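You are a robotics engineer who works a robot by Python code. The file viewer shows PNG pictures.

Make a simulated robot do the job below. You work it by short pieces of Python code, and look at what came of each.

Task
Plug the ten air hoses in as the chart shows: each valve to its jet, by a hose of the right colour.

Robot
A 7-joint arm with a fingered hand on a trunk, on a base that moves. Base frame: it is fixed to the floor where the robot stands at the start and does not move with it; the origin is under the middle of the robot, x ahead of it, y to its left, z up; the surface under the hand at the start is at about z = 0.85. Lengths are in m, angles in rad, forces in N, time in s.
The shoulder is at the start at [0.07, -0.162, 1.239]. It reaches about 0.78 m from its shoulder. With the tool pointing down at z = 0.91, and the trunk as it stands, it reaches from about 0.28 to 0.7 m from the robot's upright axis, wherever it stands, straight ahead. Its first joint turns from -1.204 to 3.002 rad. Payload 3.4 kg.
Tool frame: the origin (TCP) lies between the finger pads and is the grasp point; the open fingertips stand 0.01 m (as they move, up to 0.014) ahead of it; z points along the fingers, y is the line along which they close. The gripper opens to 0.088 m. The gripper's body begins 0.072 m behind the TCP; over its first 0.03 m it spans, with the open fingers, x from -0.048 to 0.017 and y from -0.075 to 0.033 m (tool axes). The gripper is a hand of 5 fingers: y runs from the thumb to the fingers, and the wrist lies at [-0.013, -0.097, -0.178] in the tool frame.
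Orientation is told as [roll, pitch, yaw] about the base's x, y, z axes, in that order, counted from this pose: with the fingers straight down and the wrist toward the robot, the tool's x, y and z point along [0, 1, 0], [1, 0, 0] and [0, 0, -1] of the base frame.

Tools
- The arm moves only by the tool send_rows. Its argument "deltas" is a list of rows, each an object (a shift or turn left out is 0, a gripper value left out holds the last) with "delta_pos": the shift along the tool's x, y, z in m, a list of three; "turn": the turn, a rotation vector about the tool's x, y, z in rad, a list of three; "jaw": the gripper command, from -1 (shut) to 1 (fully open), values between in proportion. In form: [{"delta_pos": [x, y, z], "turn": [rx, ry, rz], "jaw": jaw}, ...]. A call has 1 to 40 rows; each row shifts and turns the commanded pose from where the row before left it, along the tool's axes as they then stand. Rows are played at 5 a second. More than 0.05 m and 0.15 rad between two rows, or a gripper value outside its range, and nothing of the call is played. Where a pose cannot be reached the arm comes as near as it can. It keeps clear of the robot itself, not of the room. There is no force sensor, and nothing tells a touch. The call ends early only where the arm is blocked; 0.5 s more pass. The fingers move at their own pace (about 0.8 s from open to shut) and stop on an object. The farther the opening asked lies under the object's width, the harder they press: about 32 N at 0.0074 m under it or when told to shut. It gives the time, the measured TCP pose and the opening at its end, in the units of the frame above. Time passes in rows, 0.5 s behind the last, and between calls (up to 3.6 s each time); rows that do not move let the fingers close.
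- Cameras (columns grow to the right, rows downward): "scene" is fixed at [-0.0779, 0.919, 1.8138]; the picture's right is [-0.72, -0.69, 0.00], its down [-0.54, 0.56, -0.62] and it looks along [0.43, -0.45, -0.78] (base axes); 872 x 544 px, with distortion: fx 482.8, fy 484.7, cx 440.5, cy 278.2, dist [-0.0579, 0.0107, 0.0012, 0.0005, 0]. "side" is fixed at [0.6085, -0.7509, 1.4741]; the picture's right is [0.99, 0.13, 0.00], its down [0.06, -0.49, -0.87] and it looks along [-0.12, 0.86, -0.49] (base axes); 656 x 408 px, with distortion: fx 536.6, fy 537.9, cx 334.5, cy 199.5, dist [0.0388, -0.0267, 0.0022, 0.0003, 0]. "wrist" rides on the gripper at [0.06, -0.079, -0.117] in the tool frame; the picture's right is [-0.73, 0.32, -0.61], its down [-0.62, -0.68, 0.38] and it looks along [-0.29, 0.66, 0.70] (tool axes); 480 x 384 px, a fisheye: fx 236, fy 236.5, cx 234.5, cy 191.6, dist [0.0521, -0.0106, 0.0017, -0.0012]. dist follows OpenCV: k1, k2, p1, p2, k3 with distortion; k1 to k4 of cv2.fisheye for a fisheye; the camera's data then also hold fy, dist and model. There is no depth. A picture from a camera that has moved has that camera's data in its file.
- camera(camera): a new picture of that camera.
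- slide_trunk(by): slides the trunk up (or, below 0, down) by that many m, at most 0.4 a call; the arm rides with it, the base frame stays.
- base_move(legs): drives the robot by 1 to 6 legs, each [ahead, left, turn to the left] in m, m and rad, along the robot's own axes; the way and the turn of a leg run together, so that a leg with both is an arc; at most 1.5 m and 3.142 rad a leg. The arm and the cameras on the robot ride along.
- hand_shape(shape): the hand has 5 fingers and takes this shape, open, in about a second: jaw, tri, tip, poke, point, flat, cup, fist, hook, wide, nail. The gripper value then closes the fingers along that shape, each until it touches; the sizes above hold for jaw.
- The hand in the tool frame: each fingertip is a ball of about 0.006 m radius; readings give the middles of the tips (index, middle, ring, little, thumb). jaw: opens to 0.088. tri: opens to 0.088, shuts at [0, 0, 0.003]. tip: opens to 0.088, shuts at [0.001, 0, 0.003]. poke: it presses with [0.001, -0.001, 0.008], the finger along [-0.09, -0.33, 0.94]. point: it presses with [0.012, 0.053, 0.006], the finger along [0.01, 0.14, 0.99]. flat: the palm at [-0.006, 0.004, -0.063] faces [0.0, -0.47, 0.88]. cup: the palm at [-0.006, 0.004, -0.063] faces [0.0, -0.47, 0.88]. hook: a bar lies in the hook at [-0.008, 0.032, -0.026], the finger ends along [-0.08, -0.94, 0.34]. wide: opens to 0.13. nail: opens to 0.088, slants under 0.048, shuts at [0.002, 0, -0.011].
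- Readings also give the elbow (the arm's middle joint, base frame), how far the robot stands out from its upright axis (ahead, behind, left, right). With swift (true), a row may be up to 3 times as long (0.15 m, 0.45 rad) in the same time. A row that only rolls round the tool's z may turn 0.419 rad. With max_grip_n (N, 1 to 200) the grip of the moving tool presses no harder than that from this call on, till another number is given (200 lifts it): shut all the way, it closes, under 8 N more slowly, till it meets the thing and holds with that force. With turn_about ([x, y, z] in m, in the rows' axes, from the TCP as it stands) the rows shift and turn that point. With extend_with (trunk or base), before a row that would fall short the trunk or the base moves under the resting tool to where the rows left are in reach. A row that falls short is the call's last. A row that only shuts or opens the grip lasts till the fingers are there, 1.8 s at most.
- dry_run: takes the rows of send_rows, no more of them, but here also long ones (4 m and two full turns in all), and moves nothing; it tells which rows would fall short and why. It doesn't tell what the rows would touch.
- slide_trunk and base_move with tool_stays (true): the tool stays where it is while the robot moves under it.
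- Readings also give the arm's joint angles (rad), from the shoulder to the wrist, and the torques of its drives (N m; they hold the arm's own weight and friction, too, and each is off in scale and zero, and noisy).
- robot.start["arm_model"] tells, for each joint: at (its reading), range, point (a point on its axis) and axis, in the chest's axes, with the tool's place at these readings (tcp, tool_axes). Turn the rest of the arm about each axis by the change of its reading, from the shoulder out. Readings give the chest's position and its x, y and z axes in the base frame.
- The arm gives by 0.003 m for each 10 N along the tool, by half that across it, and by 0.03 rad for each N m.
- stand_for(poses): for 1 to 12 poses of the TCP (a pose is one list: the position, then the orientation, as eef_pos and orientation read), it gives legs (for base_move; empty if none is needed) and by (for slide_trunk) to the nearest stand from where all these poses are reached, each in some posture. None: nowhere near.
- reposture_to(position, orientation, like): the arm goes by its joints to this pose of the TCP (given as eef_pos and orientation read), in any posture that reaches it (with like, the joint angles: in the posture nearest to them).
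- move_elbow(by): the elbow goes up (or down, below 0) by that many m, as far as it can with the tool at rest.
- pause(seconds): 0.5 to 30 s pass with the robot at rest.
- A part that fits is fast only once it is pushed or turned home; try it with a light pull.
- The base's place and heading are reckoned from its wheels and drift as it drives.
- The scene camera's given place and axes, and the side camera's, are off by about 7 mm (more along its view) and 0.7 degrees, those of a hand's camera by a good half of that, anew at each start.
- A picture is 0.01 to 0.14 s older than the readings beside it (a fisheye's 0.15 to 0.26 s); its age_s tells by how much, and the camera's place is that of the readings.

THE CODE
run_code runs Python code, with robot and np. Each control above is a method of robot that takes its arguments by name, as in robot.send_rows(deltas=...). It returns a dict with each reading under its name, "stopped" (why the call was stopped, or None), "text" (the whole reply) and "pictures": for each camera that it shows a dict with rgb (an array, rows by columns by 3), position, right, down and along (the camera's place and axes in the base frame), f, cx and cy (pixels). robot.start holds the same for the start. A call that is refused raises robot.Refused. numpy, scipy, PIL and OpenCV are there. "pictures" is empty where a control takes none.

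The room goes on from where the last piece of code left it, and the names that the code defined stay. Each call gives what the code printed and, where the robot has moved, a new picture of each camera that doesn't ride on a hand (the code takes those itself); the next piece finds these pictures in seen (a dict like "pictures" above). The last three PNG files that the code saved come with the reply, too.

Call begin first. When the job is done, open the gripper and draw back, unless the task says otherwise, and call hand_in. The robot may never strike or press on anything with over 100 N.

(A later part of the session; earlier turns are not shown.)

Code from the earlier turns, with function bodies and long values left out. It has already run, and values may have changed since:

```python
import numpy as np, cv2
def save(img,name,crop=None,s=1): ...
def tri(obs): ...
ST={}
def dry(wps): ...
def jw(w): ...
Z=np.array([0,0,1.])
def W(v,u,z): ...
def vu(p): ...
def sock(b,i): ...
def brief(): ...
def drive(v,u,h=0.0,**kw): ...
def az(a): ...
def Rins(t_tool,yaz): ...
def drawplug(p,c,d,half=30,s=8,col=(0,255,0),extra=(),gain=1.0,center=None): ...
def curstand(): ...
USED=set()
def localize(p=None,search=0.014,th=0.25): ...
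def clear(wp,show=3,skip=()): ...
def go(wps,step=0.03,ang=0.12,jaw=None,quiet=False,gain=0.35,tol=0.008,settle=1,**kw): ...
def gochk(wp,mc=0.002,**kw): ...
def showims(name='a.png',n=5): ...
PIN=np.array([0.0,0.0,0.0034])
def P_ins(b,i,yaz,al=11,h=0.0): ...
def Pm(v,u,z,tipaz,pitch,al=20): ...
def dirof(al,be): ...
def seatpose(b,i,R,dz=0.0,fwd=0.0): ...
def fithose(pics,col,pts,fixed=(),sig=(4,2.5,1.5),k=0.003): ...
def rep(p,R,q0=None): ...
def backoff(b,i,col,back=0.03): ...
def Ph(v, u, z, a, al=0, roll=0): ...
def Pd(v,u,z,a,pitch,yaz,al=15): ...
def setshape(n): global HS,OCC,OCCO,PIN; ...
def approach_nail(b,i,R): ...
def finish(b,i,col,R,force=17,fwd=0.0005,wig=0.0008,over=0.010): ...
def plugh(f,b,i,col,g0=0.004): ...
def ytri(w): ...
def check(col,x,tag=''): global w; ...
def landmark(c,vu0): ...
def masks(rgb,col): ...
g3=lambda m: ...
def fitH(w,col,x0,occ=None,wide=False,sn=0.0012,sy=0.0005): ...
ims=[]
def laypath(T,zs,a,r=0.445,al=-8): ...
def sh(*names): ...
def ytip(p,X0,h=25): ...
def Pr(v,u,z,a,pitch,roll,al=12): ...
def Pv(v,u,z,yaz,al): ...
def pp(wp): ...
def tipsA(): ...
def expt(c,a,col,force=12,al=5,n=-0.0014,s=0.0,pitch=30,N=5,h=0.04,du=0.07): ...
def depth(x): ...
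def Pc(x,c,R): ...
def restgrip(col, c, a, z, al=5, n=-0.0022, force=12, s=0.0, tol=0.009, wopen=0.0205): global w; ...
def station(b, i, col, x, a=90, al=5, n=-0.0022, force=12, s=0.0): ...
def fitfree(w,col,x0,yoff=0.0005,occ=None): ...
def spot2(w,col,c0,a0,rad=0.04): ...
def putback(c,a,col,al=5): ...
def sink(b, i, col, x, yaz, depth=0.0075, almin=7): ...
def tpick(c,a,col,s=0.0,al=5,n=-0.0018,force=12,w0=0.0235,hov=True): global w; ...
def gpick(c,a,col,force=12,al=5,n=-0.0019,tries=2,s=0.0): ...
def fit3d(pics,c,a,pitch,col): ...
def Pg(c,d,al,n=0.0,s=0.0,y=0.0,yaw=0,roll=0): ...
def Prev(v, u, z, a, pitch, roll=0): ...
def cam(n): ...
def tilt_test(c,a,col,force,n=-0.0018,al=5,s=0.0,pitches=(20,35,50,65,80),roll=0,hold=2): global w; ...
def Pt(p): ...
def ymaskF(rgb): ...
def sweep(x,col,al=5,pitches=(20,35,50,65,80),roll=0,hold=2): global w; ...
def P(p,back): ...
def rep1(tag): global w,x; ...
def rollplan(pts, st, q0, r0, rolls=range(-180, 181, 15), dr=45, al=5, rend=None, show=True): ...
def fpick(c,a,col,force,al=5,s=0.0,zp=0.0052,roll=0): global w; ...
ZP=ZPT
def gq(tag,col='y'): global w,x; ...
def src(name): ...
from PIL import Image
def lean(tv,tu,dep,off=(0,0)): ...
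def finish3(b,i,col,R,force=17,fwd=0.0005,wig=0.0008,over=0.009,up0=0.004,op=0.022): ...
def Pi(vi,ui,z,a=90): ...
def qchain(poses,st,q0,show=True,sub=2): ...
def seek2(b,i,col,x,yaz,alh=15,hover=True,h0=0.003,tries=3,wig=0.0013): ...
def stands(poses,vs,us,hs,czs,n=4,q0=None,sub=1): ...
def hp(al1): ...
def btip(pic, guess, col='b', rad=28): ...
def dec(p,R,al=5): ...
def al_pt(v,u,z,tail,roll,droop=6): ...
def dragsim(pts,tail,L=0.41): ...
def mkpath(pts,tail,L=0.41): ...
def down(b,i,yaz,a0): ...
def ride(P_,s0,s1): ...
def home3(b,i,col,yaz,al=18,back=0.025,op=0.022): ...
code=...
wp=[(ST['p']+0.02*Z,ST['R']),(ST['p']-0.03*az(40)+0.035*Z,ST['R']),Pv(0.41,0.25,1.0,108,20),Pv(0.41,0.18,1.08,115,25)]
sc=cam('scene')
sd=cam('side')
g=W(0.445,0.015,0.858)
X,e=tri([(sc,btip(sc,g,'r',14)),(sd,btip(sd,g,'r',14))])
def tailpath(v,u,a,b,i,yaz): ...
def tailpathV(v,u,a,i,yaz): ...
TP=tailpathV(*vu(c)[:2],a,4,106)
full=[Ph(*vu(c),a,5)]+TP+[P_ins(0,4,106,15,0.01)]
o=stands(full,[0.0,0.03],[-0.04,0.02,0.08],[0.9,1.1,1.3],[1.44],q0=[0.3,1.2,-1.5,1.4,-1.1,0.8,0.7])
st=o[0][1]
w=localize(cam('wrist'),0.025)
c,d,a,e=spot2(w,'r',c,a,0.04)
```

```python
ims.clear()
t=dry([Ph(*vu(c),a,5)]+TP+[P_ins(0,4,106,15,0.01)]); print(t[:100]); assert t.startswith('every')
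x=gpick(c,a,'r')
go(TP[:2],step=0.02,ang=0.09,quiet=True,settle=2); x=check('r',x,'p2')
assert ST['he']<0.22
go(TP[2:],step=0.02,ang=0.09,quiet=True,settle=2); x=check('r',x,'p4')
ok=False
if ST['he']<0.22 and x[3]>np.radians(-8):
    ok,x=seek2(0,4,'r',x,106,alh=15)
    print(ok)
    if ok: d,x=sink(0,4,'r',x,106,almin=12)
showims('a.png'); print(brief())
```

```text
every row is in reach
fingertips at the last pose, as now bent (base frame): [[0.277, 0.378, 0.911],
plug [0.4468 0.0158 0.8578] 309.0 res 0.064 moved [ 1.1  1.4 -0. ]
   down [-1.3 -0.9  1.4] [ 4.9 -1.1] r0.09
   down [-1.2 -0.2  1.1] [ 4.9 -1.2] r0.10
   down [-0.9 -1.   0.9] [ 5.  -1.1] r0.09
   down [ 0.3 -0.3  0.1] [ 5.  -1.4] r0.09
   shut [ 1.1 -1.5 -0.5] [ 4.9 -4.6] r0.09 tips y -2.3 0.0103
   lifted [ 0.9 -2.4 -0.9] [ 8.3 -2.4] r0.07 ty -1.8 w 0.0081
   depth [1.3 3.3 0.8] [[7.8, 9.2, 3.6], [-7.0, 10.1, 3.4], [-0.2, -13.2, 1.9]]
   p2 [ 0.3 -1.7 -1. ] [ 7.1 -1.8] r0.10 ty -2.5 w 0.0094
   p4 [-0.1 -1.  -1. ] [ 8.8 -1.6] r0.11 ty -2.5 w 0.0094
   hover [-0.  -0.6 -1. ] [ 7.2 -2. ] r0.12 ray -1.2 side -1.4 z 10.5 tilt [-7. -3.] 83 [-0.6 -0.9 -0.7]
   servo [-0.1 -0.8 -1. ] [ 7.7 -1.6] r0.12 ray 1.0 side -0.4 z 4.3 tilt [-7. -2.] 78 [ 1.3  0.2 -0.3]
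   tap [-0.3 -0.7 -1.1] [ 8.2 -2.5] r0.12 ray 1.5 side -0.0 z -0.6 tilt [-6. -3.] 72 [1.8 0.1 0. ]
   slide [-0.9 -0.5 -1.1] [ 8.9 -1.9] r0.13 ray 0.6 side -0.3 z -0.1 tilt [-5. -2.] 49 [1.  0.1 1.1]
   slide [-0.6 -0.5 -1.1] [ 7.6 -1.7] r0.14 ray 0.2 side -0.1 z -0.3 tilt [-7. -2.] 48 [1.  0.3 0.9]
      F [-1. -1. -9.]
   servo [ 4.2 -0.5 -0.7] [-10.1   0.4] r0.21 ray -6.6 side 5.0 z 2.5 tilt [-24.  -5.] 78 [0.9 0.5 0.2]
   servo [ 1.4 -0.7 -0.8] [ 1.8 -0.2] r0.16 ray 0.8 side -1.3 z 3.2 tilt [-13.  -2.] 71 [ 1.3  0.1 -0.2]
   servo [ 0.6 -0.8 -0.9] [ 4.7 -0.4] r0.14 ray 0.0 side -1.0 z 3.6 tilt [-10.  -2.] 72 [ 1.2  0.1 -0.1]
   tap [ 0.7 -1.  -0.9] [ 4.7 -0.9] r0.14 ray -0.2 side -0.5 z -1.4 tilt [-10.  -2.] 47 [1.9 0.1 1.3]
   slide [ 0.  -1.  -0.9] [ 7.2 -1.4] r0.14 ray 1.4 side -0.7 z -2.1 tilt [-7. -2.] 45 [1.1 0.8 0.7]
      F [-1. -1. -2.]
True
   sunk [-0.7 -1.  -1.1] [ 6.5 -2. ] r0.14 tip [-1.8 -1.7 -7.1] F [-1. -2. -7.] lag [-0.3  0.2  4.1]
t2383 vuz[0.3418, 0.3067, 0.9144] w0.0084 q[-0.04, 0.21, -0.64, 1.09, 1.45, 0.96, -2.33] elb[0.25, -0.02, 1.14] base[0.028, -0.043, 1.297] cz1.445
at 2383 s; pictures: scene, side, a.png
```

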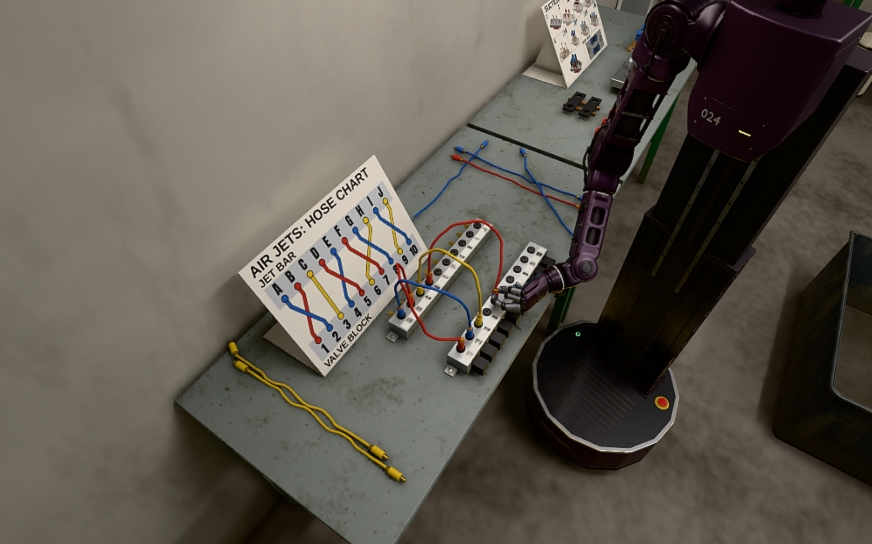

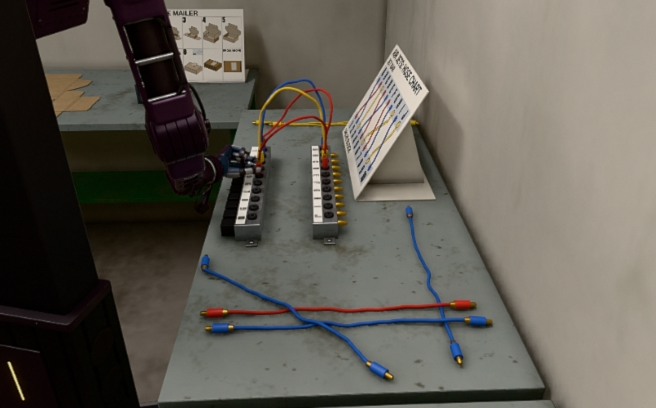

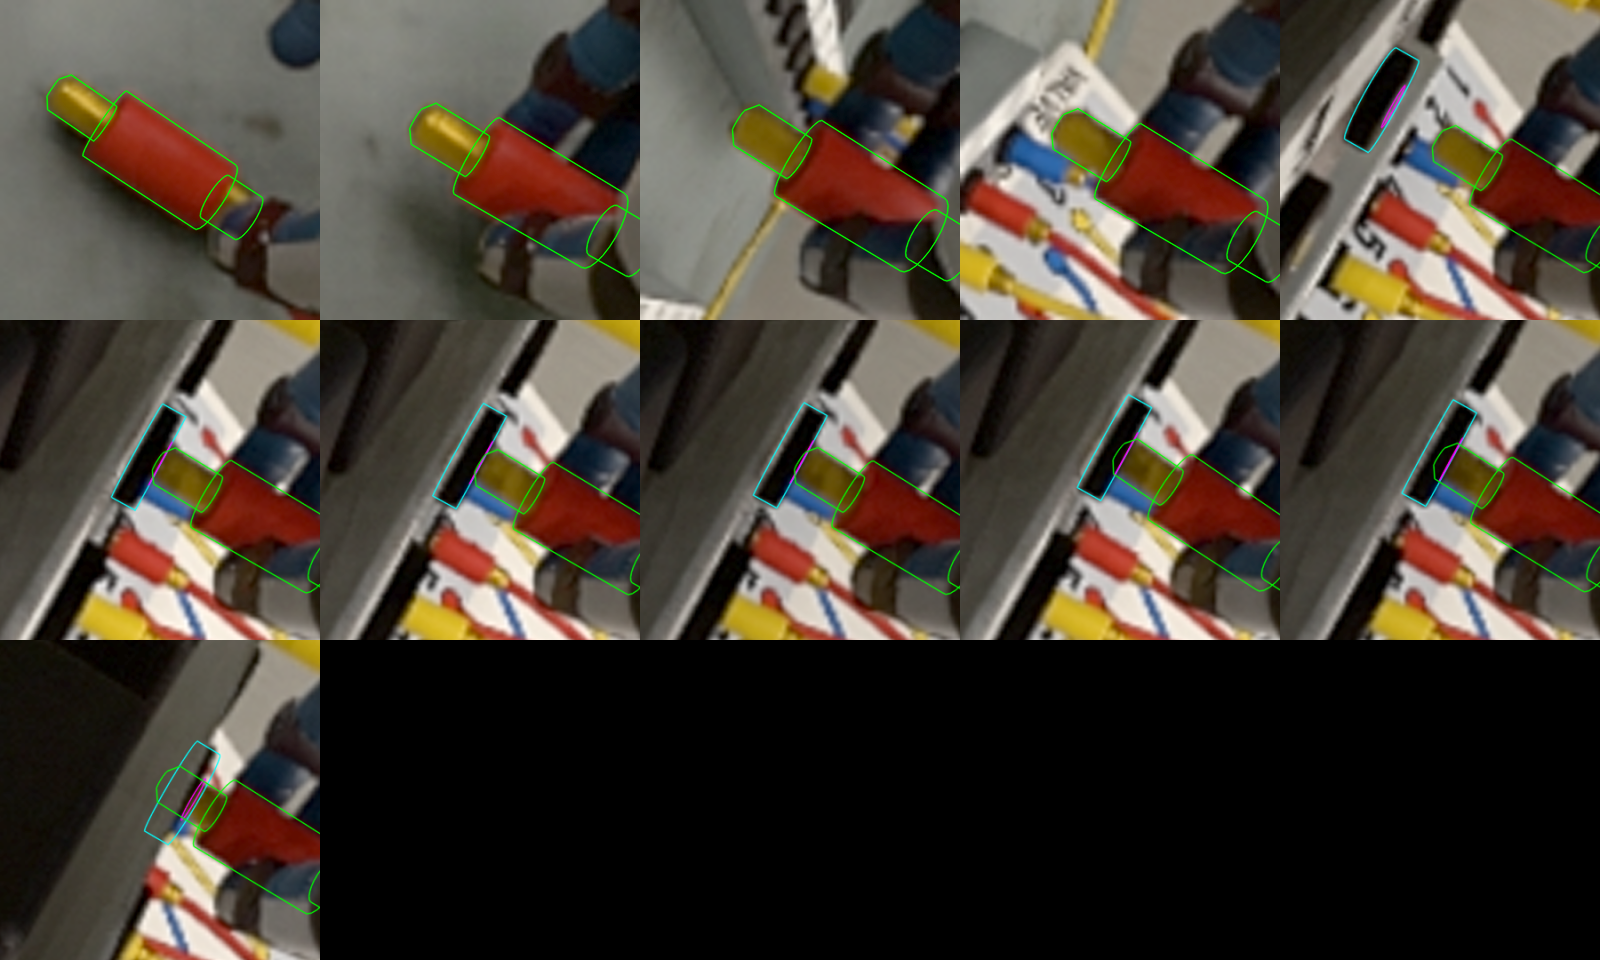

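```python
ims.clear()
print(home3(0,4,'r',106,back=0.035))
go([(ST['p']-0.04*az(30)+0.03*Z,ST['R']),Pv(0.30,0.12,1.05,115,25)],quiet=True,settle=3)
showims('a.png'); print(brief())
sc=cam('scene'); sd=cam('side'); w=cam('wrist'); save(w['rgb'],'b.png',None,2)
```

```text
open t2385.7 gap 5.8 r0.17 brass 109 rel [ 5.  -0.8  4.7] F [-0.  1.  0.] [[7.0, 17.7, 4.3], [-0.1, -18.4, 3.2]] 75
   push lag 4.5 t2390.5 gap 5.2 r0.18 brass 79 rel [-4.5 -1.3 -1.2] F [  2.  -2. -16.] [[6.6, 8.2, 3.2], [-7.4, -10.4, 0.8]] 47
   more lag 4.6 t2391.8 gap 5.2 r0.20 brass 73 rel [-6.1 -1.3 -1.9] F [  2.  -3. -17.] [[6.6, 8.2, 3.2], [-9.0, -11.0, 0.8]] 48
   free t2396.4 gap 5.0 r0.21 brass 72 rel [ 4.1 -0.2 37.1] F [-1. -0.  0.] [[8.1, 16.4, 3.9], [0.1, -17.0, 1.9]] 80
False
t2400 vuz[0.2934, 0.1202, 1.0514] w0.0218 q[-0.79, 0.66, -0.62, 2.22, 1.71, 1.0, -2.68] elb[0.33, -0.22, 1.25] base[0.028, -0.043, 1.297] cz1.445
at 2400 s; pictures: scene, side, a.png, b.png
```

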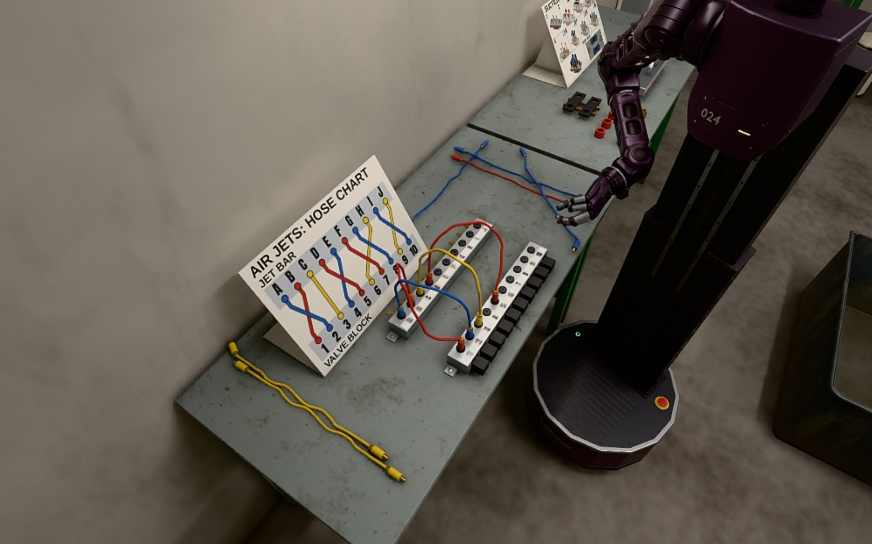

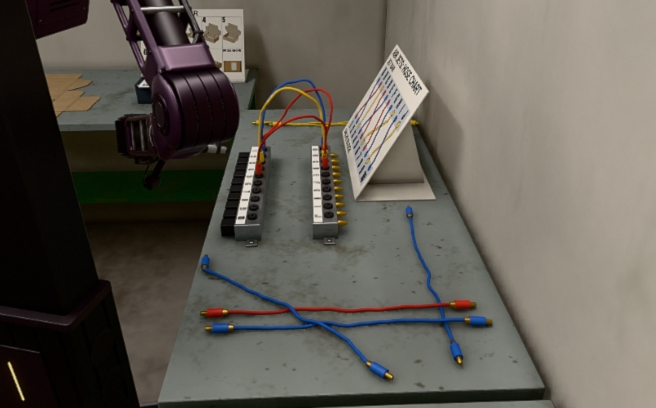

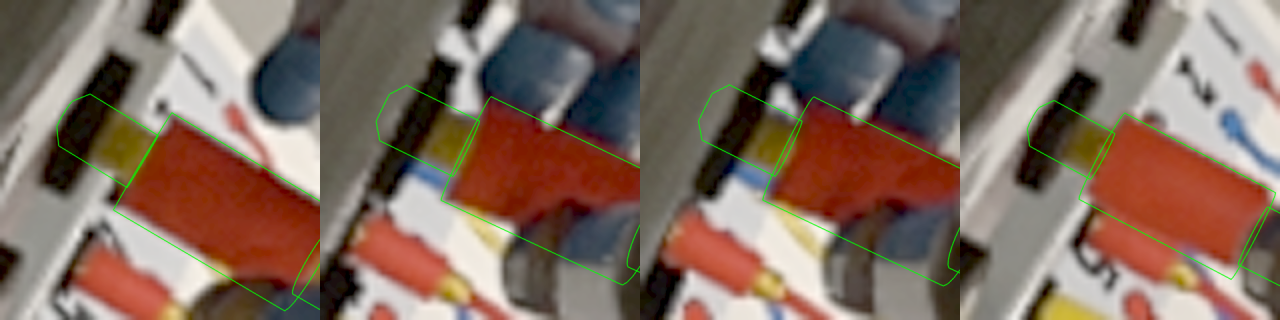

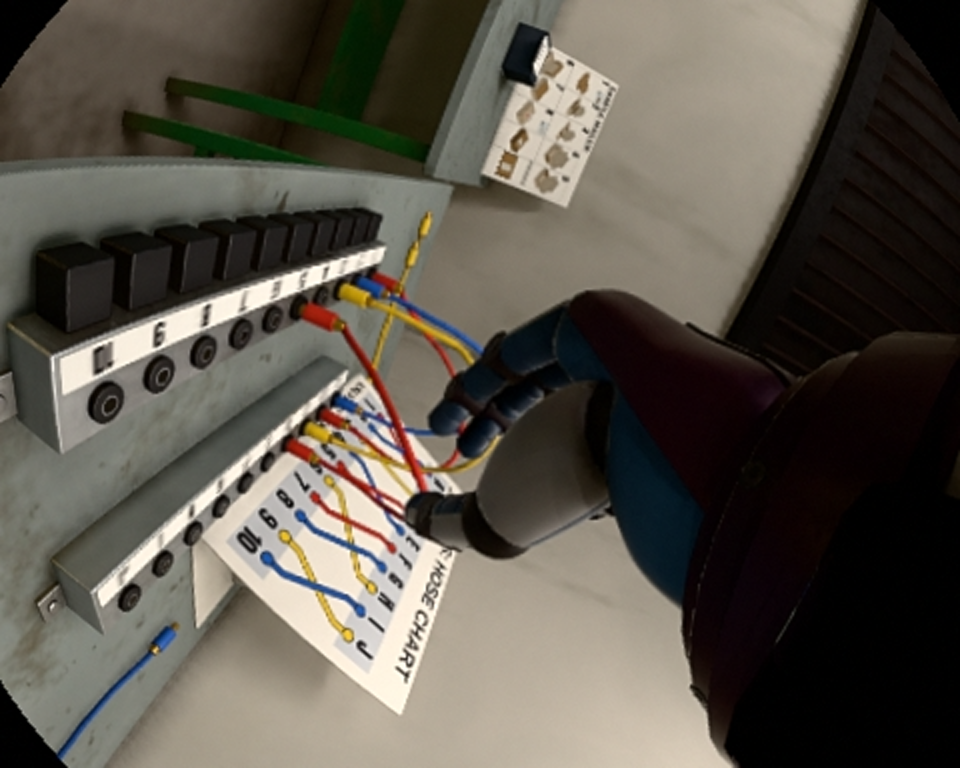

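```python
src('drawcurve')
pts=[(0.344,0.306,0.935),(0.35,0.29,0.975),(0.375,0.25,1.005),(0.42,0.215,1.015),(0.47,0.245,1.01),(0.497,0.30,0.985),(0.504,0.344,0.93)]
X,Pc_=fithose([sc,sd],'r',pts)
print(vu(Pc_).round(3))
Image.fromarray(np.hstack([drawplug(k,W(0.42,0.28,0.96),None,60,5,extra=[(X,(0,255,0))]) for k in (sc,sd)])).save('a.png')
```

```text
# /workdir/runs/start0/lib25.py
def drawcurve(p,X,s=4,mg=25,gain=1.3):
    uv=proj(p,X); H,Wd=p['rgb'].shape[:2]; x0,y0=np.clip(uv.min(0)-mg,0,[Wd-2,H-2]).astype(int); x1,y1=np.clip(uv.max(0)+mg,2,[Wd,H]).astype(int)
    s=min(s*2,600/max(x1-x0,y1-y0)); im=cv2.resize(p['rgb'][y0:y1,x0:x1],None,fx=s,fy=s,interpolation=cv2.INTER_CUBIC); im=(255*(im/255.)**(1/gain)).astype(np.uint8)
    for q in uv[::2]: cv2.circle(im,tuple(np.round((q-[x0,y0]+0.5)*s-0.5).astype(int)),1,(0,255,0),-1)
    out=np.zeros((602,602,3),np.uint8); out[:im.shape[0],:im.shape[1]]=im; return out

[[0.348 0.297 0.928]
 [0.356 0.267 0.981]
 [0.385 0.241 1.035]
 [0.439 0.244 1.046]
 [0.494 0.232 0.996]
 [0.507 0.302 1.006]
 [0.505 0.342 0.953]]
at 2400 s; pictures: a.png
```

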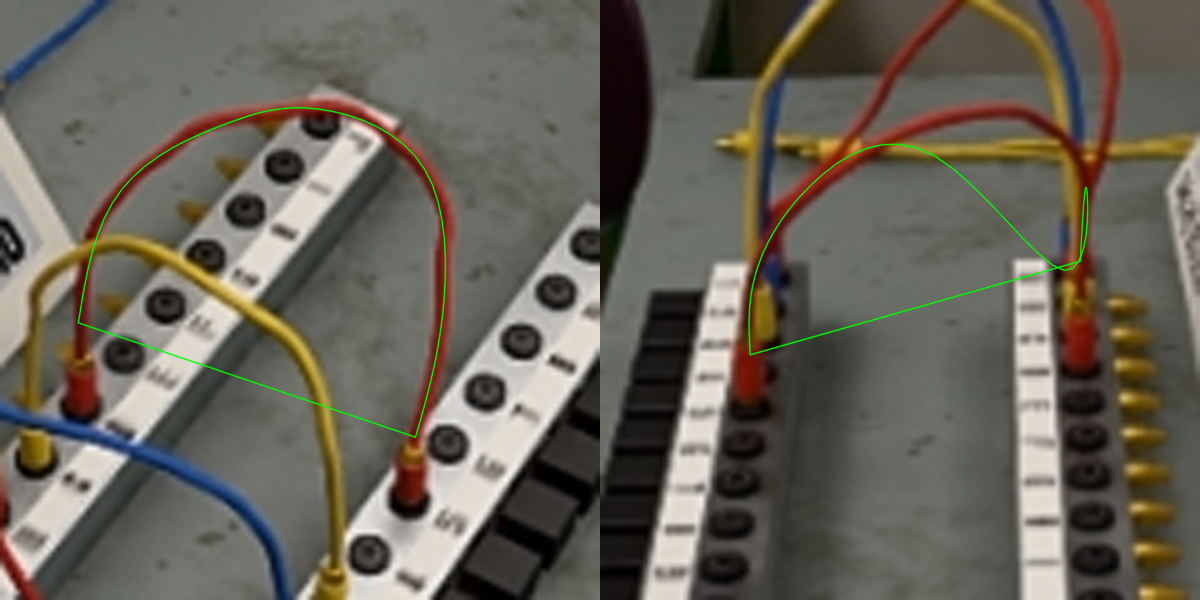

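```python
pts=[(0.344,0.306,0.935),(0.354,0.285,0.985),(0.39,0.265,1.03),(0.44,0.26,1.055),(0.485,0.28,1.05),(0.505,0.32,1.0),(0.504,0.344,0.935)]
X,Pc_=fithose([sc,sd],'r',pts,sig=(2.5,1.5)); print(vu(Pc_).round(3))
ims.clear()
R=Rins(dirof(np.radians(16),0),104); p,_=seatpose(0,4,R,0.011,0.001); zh=R[:,2]*[1,1,0]; zh/=np.linalg.norm(zh)
USED.discard((0,4))
gochk([Pv(0.29,0.26,0.97,106,20),(p-0.03*zh+0.008*Z,R)],quiet=True,step=0.02)
ok=finish3(0,4,'r',R,force=22,fwd=0.0015,wig=0.0011,up0=0.005,over=0.008); print(ok)
showims('a.png')
```

```text
[[0.348 0.295 0.934]
 [0.358 0.263 0.986]
 [0.386 0.241 1.036]
 [0.434 0.253 1.056]
 [0.477 0.29  1.047]
 [0.505 0.323 1.006]
 [0.504 0.341 0.951]]
   open t2405.1 gap 4.8 r0.15 brass 86 rel [ 4.5 -0.3  1.7] F [-1. -1.  0.] [[8.1, 16.4, 3.9], [0.1, -17.0, 1.9]] 68
   push lag 5.3 t2409.9 gap 4.6 r0.18 brass 71 rel [-0.3 -1.8 -1. ] F [  2.  -4. -12.] [[7.2, 8.1, 2.2], [-6.6, -12.5, 1.6]] 49
   more lag 5.8 t2411.2 gap 4.8 r0.18 brass 65 rel [-3.9 -1.1 -0.2] F [  2.  -3. -14.] [[6.2, 8.5, 3.5], [-7.6, -12.0, 1.0]] 50
   more lag 8.4 t2412.5 gap 4.7 r0.19 brass 65 rel [-4.9 -0.7  0. ] F [  2.  -4. -17.] [[6.2, 8.5, 3.5], [-7.6, -12.0, 1.0]] 44
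False
at 2415 s; pictures: scene, side, a.png
```

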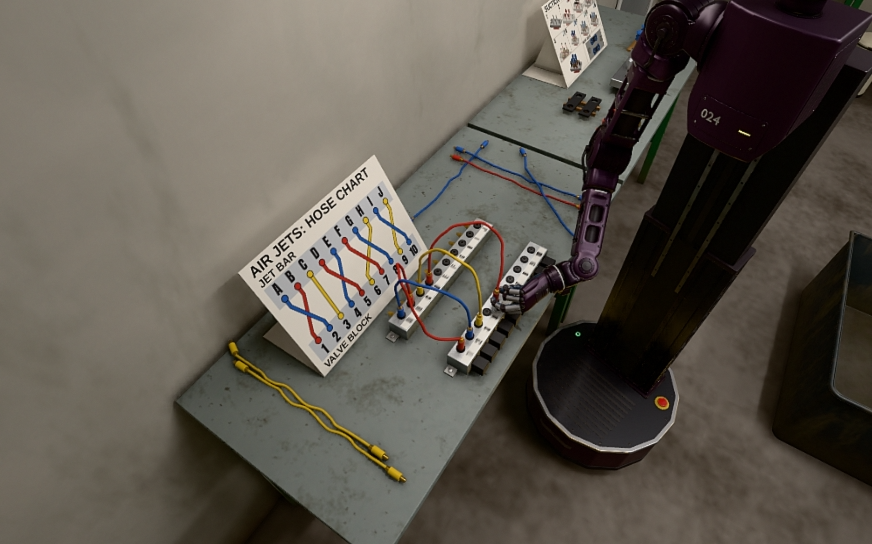

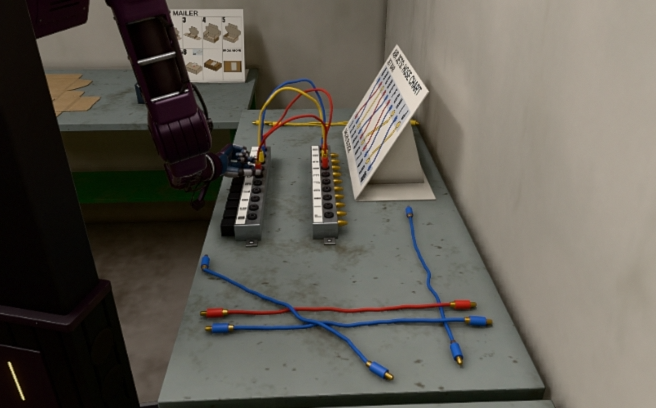

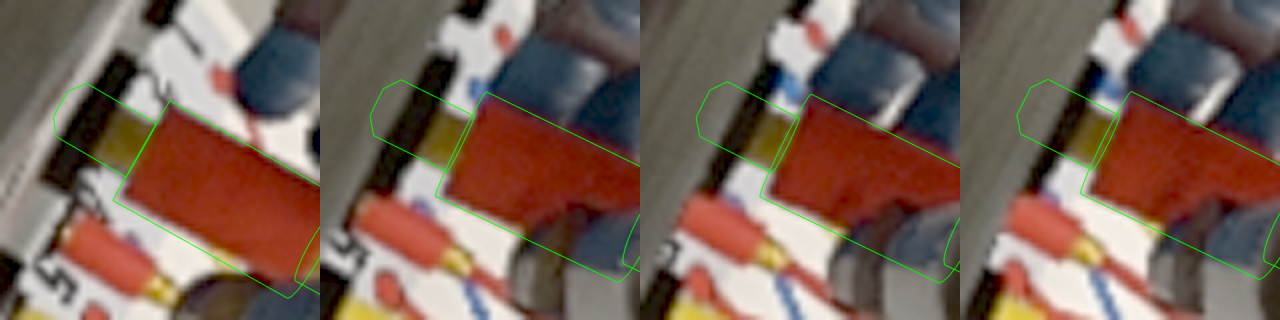

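```python
ims.clear(); USED.discard((0,4))
R=Rins(dirof(np.radians(18),0),110); zh=R[:,2]*[1,1,0]; zh/=np.linalg.norm(zh); p=ST['p'].copy()
go([(p-0.015*zh+0.005*Z,ST['R']),(p-0.03*zh+0.014*Z,R),(p-0.055*zh+0.024*Z,R)],step=0.012,quiet=True,settle=2)
approach_nail(0,4,R)
ok=finish(0,4,'r',R); print(ok)
showims('a.png'); print(PIN, tipsA())
```

```text
open t2422.7 gap 3.9 r0.14 brass 83 rel [ 4.9 -0.7  1.9] F [ 0.  1. -1.] [[2.3, 18.1, -9.9], [1.7, -19.0, -10.3]] 62
   push lag 3.5 t2428.1 gap 0.2 r0.17 brass 0 rel [ 0.1 -0.7 -0.6] F [ -2.  -2. -15.] [[3.1, 9.3, -9.9], [-1.4, -11.8, -12.6]] 44
   pull lag -0.4 t2429.6 gap -0.4 r0.14 brass 1 rel [ 4.2 -0.9  0.5] F [0. 0. 4.] [[3.1, 9.3, -9.9], [4.1, -12.5, -11.7]] 60
True
[ 0.002  0.    -0.011] [[  1.5  18.1  -9.7]
 [ -6.6  -2.5 -38.5]
 [-20.3  -6.  -45.8]
 [-31.3  -5.3 -51.6]
 [  1.1 -17.7 -12.4]]
at 2433 s; pictures: scene, side, a.png
```

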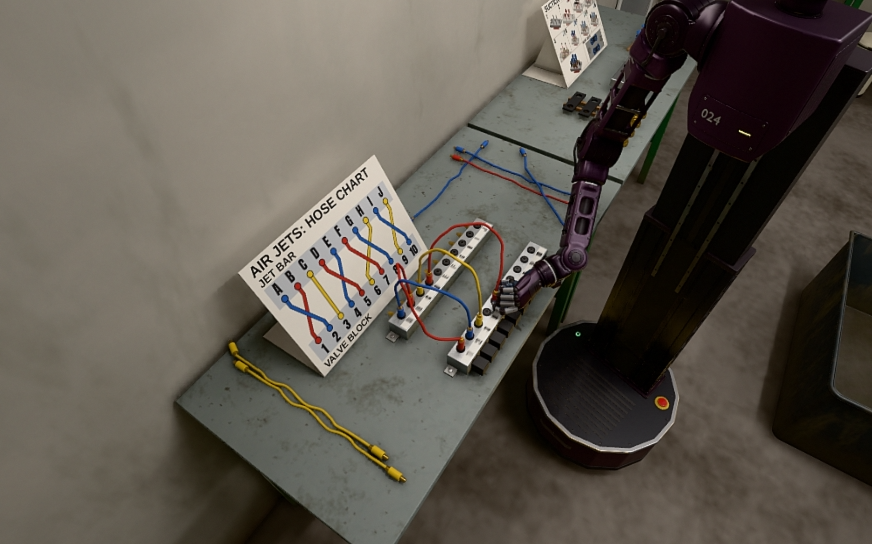

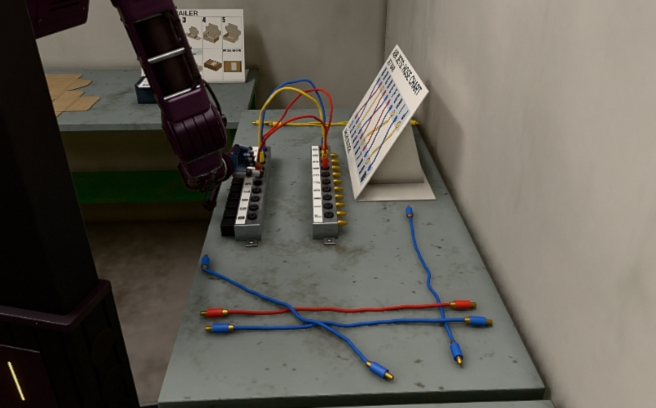

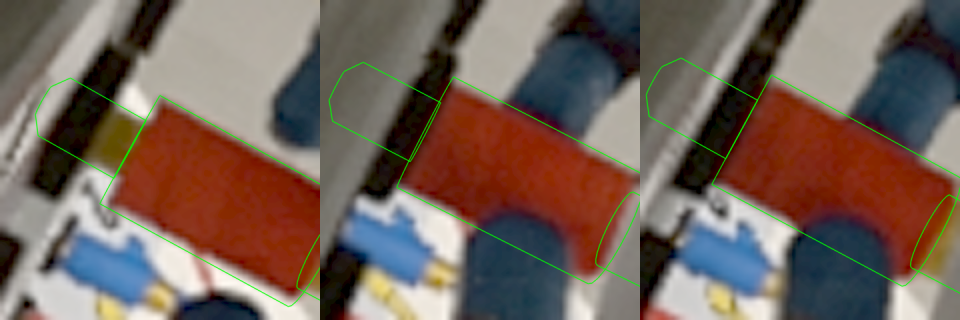

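```python
ims.clear()
backoff(0,4,'r',0.05); setshape('tri')
go([(ST['p']-0.02*az(30)+0.04*Z,ST['R']),Pv(0.33,0.13,1.05,110,30)],quiet=True,settle=2)
sc=cam('scene'); sd=cam('side')
Xy,Py=fithose([sc,sd],'y',[(0.344,0.382,0.935),(0.347,0.385,1.0),(0.375,0.385,1.05),(0.42,0.385,1.08),(0.47,0.385,1.06),(0.50,0.385,1.0),(0.504,0.382,0.935)],sig=(4,2.5,1.5)); print(vu(Py).round(3))
wp=[Ph(0.42,0.15,1.03,180,20),Ph(0.425,0.20,1.02,180,10),Ph(0.425,0.28,1.03,180,10),Ph(0.425,0.335,1.045,180,10)]
qchain(wp,curstand(),ST['r']['joint angles']); print(dry(wp)[:200])
wp2=[Pv(0.42,0.15,1.04,170,50),Pv(0.425,0.20,1.02,175,50),Pv(0.425,0.28,1.03,175,50),Pv(0.425,0.345,1.045,175,50)]
qchain(wp2,curstand(),ST['r']['joint angles']); print(dry(wp2)[:200])
```

```text
free t2433.5 gap 0.0 r0.14 brass 0 rel [-1.6 -1.6  8. ] F [-1.  0.  0.] [[1.5, 18.1, -9.7], [1.1, -17.7, -12.4]] 49
[[0.346 0.376 0.952]
 [0.352 0.382 1.028]
 [0.376 0.373 1.055]
 [0.416 0.383 1.083]
 [0.475 0.38  1.059]
 [0.498 0.387 1.004]
 [0.507 0.368 0.943]]
[ 0.03 -0.04  1.3   1.44] [0.42, 0.64, 0.77, 0.71] [-0.7  1.   0.3  1.8  1.6 -0.7 -0.5] [ 0.3  1.  -0.7  1.6  1.2 -0.7  0.1]
would fall short: row 4 (row 4: the arm can't take that pose from this posture; short by 0.03 m and 0.105 rad; another posture of the arm reaches the last pose; with extend_with the robot looks for a 
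[ 0.03 -0.04  1.3   1.44] [0.68, 0.86, 0.81, 0.75] [-0.3  1.6 -0.8  1.8  0.3  0.5 -0.5] [ 0.6  1.1 -1.1  1.4 -0.8  0.7  0.6]
every row is in reach
fingertips at the last pose, as now bent (base frame): [[0.31, 0.404, 1.041], [0.31, 0.416, 1.05], [0.367, 0.397, 1.096], [0.367, 0.401, 1.107], [0.41, 0.414, 1.047]]
at 2438 s; pictures: scene, side
```

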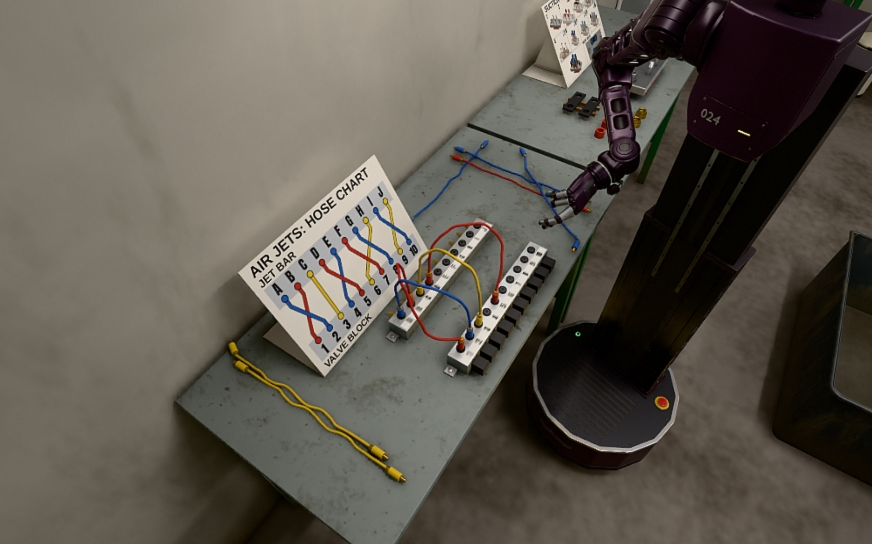

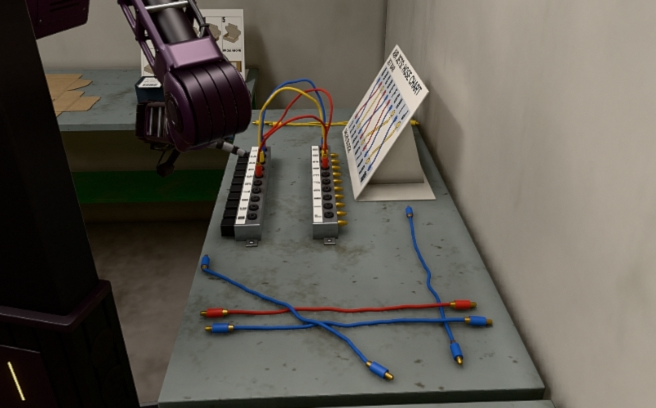

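```python
wp2=[Pv(0.42,0.15,1.04,170,50),Pv(0.42,0.21,1.02,175,50),Pv(0.42,0.28,1.03,175,50)+(0.012,),Pv(0.42,0.37,1.048,175,50)+(0.012,)]
gochk(wp2,quiet=True,settle=5,jaw=jw(0.02))
s1=cam('scene'); s2_=cam('side')
go([Pv(0.42,0.28,1.04,175,50)+(0.012,),Pv(0.42,0.15,1.06,170,50)],quiet=True,settle=8)
sc=cam('scene'); sd=cam('side')
Image.fromarray(np.vstack([np.hstack([drawplug(k,W(0.42,0.33,0.98),None,70,4) for k in kk]) for kk in ((s1,s2_),(sc,sd))])).save('a.png')
```

```text
at 2450 s; pictures: scene, side, a.png
```

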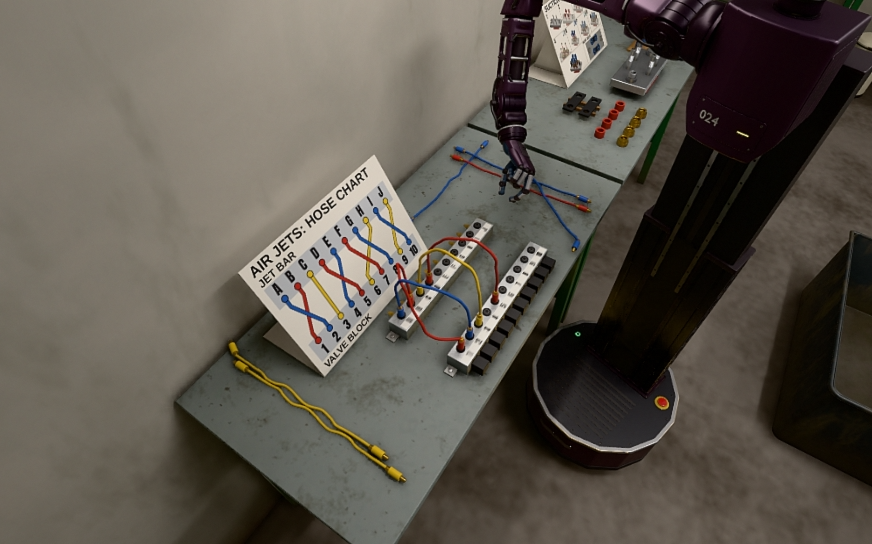

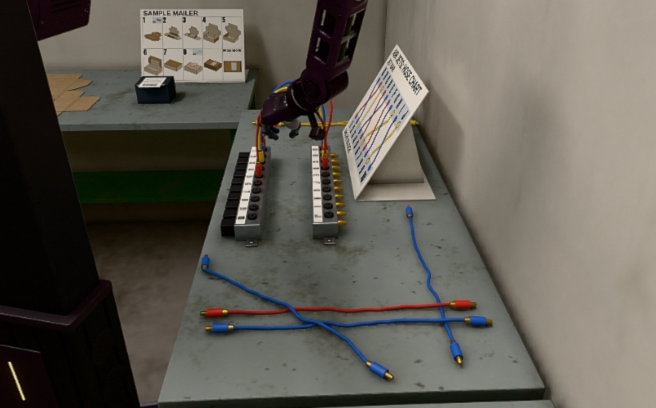

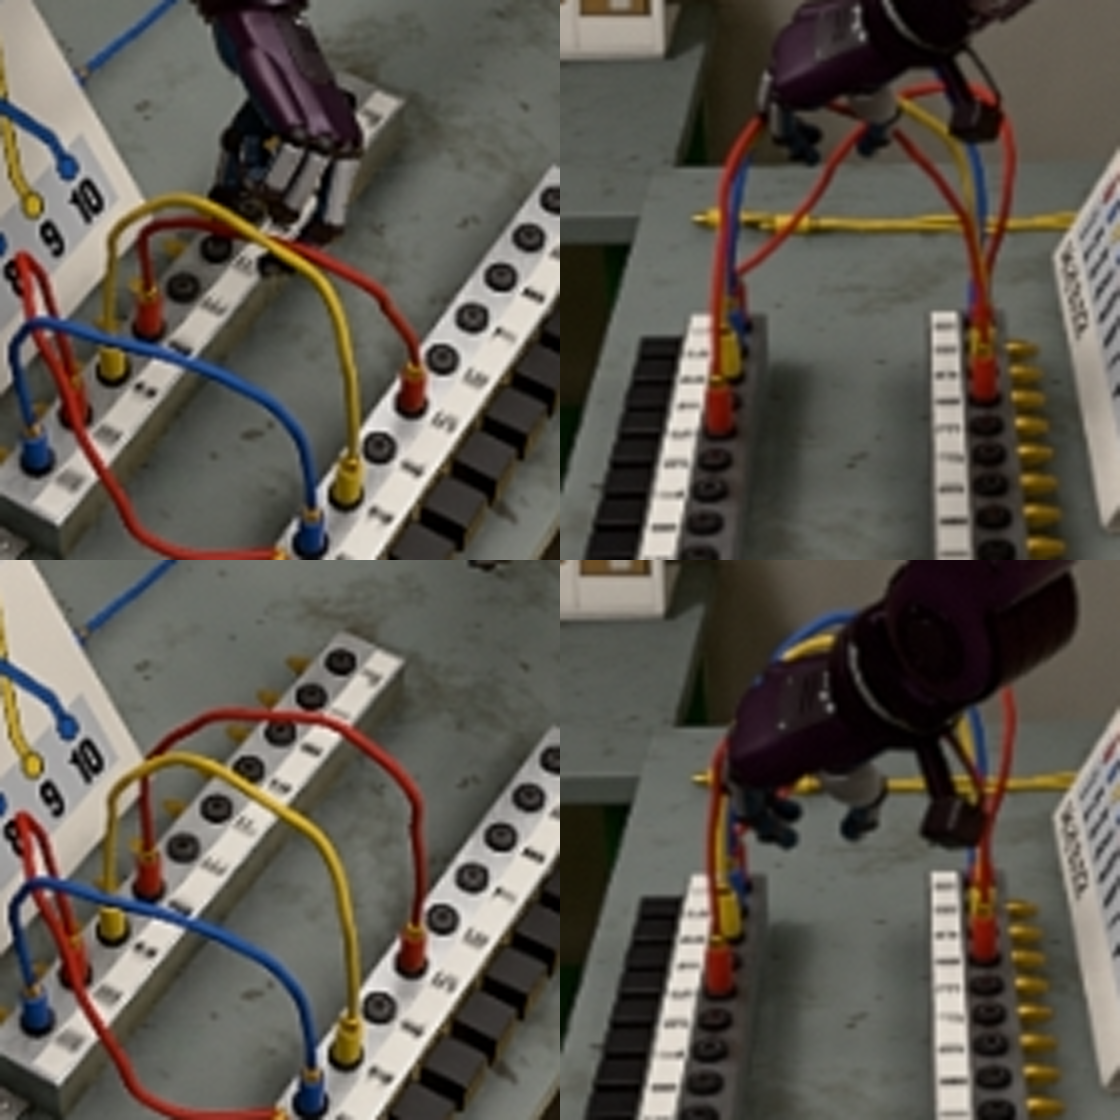

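```python
sc=cam('scene'); sd=cam('side')
c,d,a,pt=fit3d([sc,sd],W(0.262,0.012,ZP),100,0,'b'); ct,dt,at,pt=fit3d([sc,sd],W(0.57,-0.275,ZP),320,0,'b')
v0,u0=vu(c)[:2]
pts=[(v0+0.012,u0-0.01,0.93,0),(0.30,-0.01,1.03,10),(0.335,-0.02,1.13,20),(0.34,0.02,1.19,25),(0.34,0.11,1.195,35),(0.34,0.19,1.19,42)]
A_,T=mkpath(pts,vu(ct)[:2]); print(np.round(T,3))
for P_ in A_: dec(*P_)
o=stands([Ph(v0,u0,ZP,a,5)]+A_,[-0.2,-0.13],[-0.05,0.0,0.05],[0.4,0.6,0.8],[1.44])
```

```text
fit3d [0.2608 0.0064 0.8607] [94.3  0.5] r0.20
fit3d [ 0.5606 -0.2685  0.8517] [329.7  17.1] r0.17
[[ 0.561 -0.268]
 [ 0.561 -0.268]
 [ 0.541 -0.247]
 [ 0.482 -0.174]
 [ 0.439 -0.101]
 [ 0.415 -0.038]]
[ 0.273 -0.004  0.93 ] a 137 pitch -13 roll 0 y [ 0.68  0.74 -0.  ] z [-0.23  0.21 -0.95]
[ 0.3  -0.01  1.03] a 135 pitch -31 roll 10 y [0.76 0.64 0.15] z [-0.29  0.53 -0.79]
[ 0.335 -0.02   1.13 ] a 132 pitch -48 roll 20 y [0.87 0.44 0.23] z [-0.25  0.78 -0.57]
[0.34 0.02 1.19] a 126 pitch -60 roll 25 y [0.95 0.24 0.21] z [-0.15  0.92 -0.37]
[0.34  0.11  1.195] a 115 pitch -61 roll 35 y [ 0.96 -0.11  0.28] z [ 0.19  0.93 -0.32]
[0.34 0.19 1.19] a 108 pitch -60 roll 42 y [ 0.89 -0.32  0.33] z [ 0.42  0.86 -0.29]
[-0.2   0.    0.4   1.44] [0.64, 0.99, 0.7, 0.65, 0.79, 0.53, 0.49] [ 0.1  0.4 -0.6  1.4 -0.2 -0.8  1.2] [ 0.5  0.6 -1.   1.8  2.4  0.9 -0.5]
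[-0.2  -0.05  0.4   1.44] [0.58, 1.04, 0.79, 0.7, 0.77, 0.45, 0.5] [ 0.2  0.3 -0.7  1.3 -0.2 -0.8  1.3] [ 0.6  0.4 -1.   1.7  2.4  0.9 -0.6]
[-0.2   0.    0.8   1.44] [0.66, 1.01, 0.9, 0.54, 0.53, 0.43, 0.44] [-0.3  0.6 -0.3  1.5 -0.2 -0.8  1.4] [ 0.   0.9 -0.5  2.1  2.3  1.  -0.5]
[-0.2  -0.05  0.8   1.44] [0.58, 0.99, 0.91, 0.74, 0.65, 0.45, 0.47] [-0.2  0.5 -0.3  1.5 -0.2 -0.8  1.4] [ 0.1  0.7 -0.5  2.   2.3  0.9 -0.6]
at 2450 s; pictures: none, as the robot has not moved
```

```python
S2=(-0.135,0.045,0.6,1.44); S3=(-0.03,0.072,0.6,1.44)
A_[0]=Pr(v0+0.012,u0-0.01,0.93,118,-13,0,5)
m,q1,q=qchain([Ph(v0,u0,ZP,a,5)]+A_,S2,[0.1,0.5,-0.5,1.5,-0.2,-0.8,1.3])
def downJ(i,YA,du=0):
    u=vu(sock(1,i))[1]-0.344
    return [Pr(0.45,0.285+u+du,1.185,92,-55,45,5),Pr(0.455,0.275+u,1.125,90,-20,65,5),Pr(0.475,0.282+u,1.06,92,20,85,5),Pr(0.492,0.30+u,1.012,100,55,85,5),Pr(0.503,0.324+u,0.972,YA+20,78,68,5)]
B_=downJ(4,106); qchain([ride(A_[-1],S2,S3)]+B_+[P_ins(1,4,106,15,0.01)],S3,q); clear(B_+[P_ins(1,4,106,15,0.01)],4)
drive(*S2[:3])
rep(*Ph(0.29,0.0,1.02,100,5),q0=q1)
go([Ph(0.285,-0.005,0.93,96,5)],quiet=True,settle=3,jaw=jw(0.027))
w=localize(cam('wrist'),0.025)
c,d,a,e=spot2(w,'b',c,a,0.04)
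save(w['rgb'],'a.png',None,2); print(brief())
```

```text
[-0.14  0.04  0.6   1.44] [0.64, 0.73, 0.73, 0.64, 0.54, 0.28, 0.31] [-0.3  0.6 -0.5  1.6 -0.3 -0.8  1.5] [-0.1  0.7 -0.6  2.2  2.2  0.9 -0.6]
[-0.03  0.07  0.6   1.44] [0.31, 0.45, 0.38, 0.3, 0.57, 0.66, 0.59] [-0.1  0.6 -0.4  2.2  2.3  0.8 -0.8] [ 0.4  0.2 -0.8  0.7  0.5  0.5 -1.4]
clear [('plug1_3', 12, 'idip', '32/32'), ('vsock', 13, 'cam', '25/32'), ('valve', 13, 'cam', '32/32'), ('jsock', 20, 'thip', '32/32')]
drive t2452 vuz[0.2815, -0.0591, 1.0647] w0.0202 q[-0.49, 1.7, -0.71, 1.93, 0.59, 0.51, -0.72] elb[0.22, -0.28, 1.45] base[-0.135, 0.05, 0.592] cz1.442 
like [-0.33  1.13 -0.48  2.22  0.02 -1.07  1.55] 0.29
repost t2455 vuz[0.291, -0.0009, 1.0231] w0.0202 q[-0.32, 1.11, -0.48, 2.24, 0.0, -1.1, 1.55] elb[0.15, -0.28, 1.29] base[-0.135, 0.05, 0.592] cz1.443 
localize n 4 good 4 shift [-5.2 -1.9  0.8] yaw -0.009 tilt [0.0012 0.    ] res 0.11
spot [0.2603 0.0054 0.8578] 93.7 r0.11 1741
t2457 vuz[0.2815, -0.0045, 0.9354] w0.0254 q[-0.29, 0.88, -0.56, 1.92, -0.16, -0.95, 1.56] elb[0.11, -0.26, 1.24] base[-0.139, 0.052, 0.586] cz1.442
at 2457 s; pictures: scene, side, a.png
```

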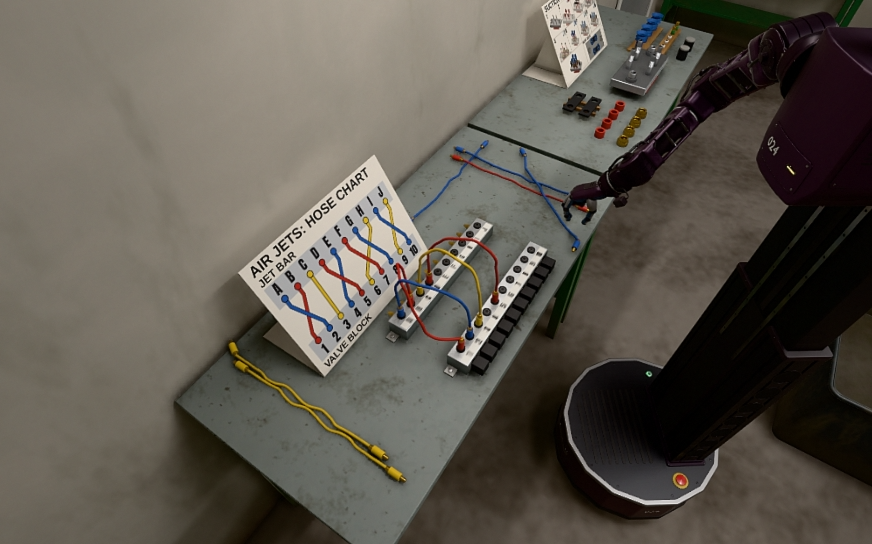

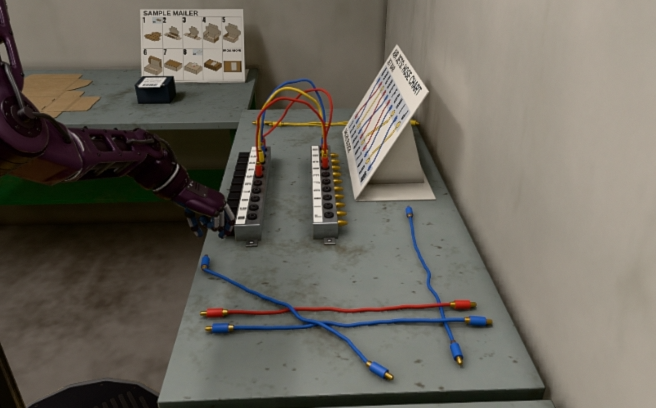

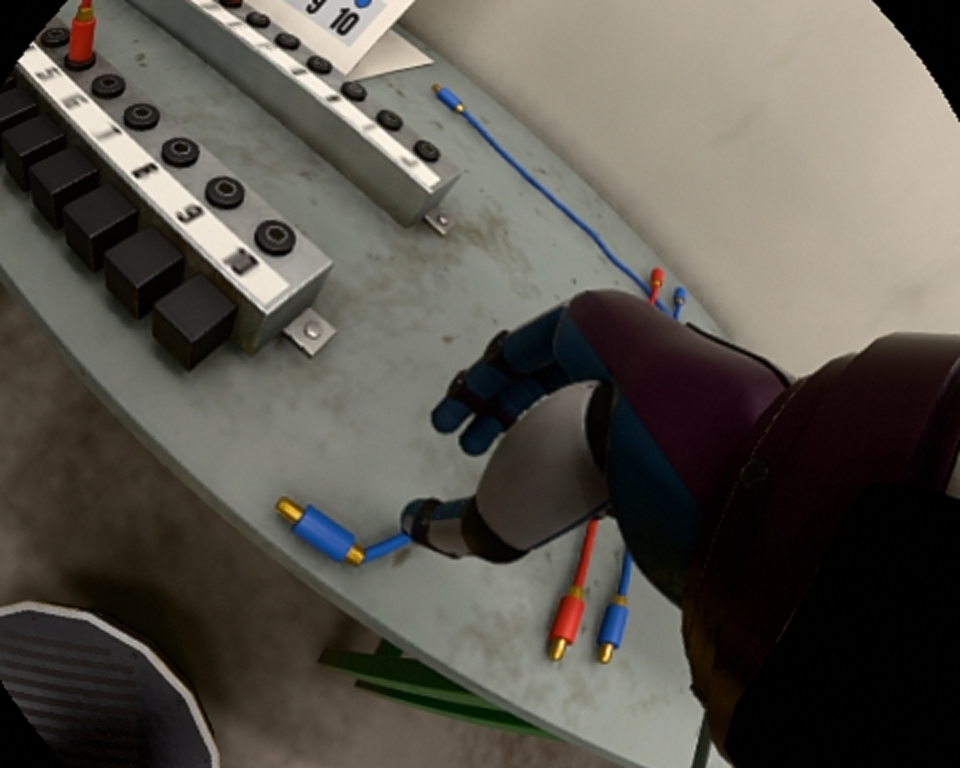

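```python
code='''
def tailpos(col,g,rad=22):
    sc=cam('scene'); sd=cam('side'); X,e=tri([(sc,btip(sc,g,col,rad)),(sd,btip(sd,g,col,rad))]); print('   tail',vu(X).round(3),np.abs(e).max()); return X
'''
open('/workdir/runs/start0/lib65.py','w').write(code); exec(code)
ims.clear()
t=dry([Ph(*vu(c),a,5)]+A_); print(t[:100]); assert t.startswith('every')
x=gpick(c,a,'b')
go(A_[:3],step=0.025,ang=0.09,quiet=True,settle=2); x=check('b',x,'mid')
assert ST['he']<0.22
go(A_[3:],step=0.02,ang=0.09,quiet=True,settle=3); x=check('b',x,'dragged')
X=tailpos('b',W(0.43,-0.03,ZP),16)
showims('a.png'); print(brief())
```

```text
every row is in reach
fingertips at the last pose, as now bent (base frame): [[0.316, 0.248, 1.202],
plug [0.2604 0.0056 0.8578] 94.1 res 0.098 moved [ 0.1  0.2 -0. ]
   down [-1.  -0.2  1.4] [ 4.7 -0.9] r0.09
   down [ 0.2 -2.3 -0.6] [ 4.7 -0.6] r0.08
   shut [ 0.2 -1.2  1.7] [ 4.6 -4. ] r0.16 tips y -0.2 0.0101
   lifted [ 0.1 -2.3  1.3] [ 7.1 -2.1] r0.15 ty 0.1 w 0.0096
   depth [1.3 2.5 0.1] [[6.7, 10.7, 3.5], [-6.9, 11.4, 3.0], [-0.2, -10.9, 1.4]]
   mid [ 1.3 -2.   1.2] [ 5.2 -1.8] r0.16 ty 0.2 w 0.0095
   dragged [ 0.1 -1.4  1.3] [ 7.2 -1.1] r0.14 ty -1.1 w 0.0102
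   tail [ 0.398 -0.024  0.864] 1.2
t2474 vuz[0.3395, 0.1857, 1.1921] w0.0102 q[-0.27, 0.02, 0.01, 2.2, -0.18, -0.41, 1.31] elb[-0.03, -0.08, 1.13] base[-0.139, 0.052, 0.586] cz1.440
at 2477 s; pictures: scene, side, a.png
```

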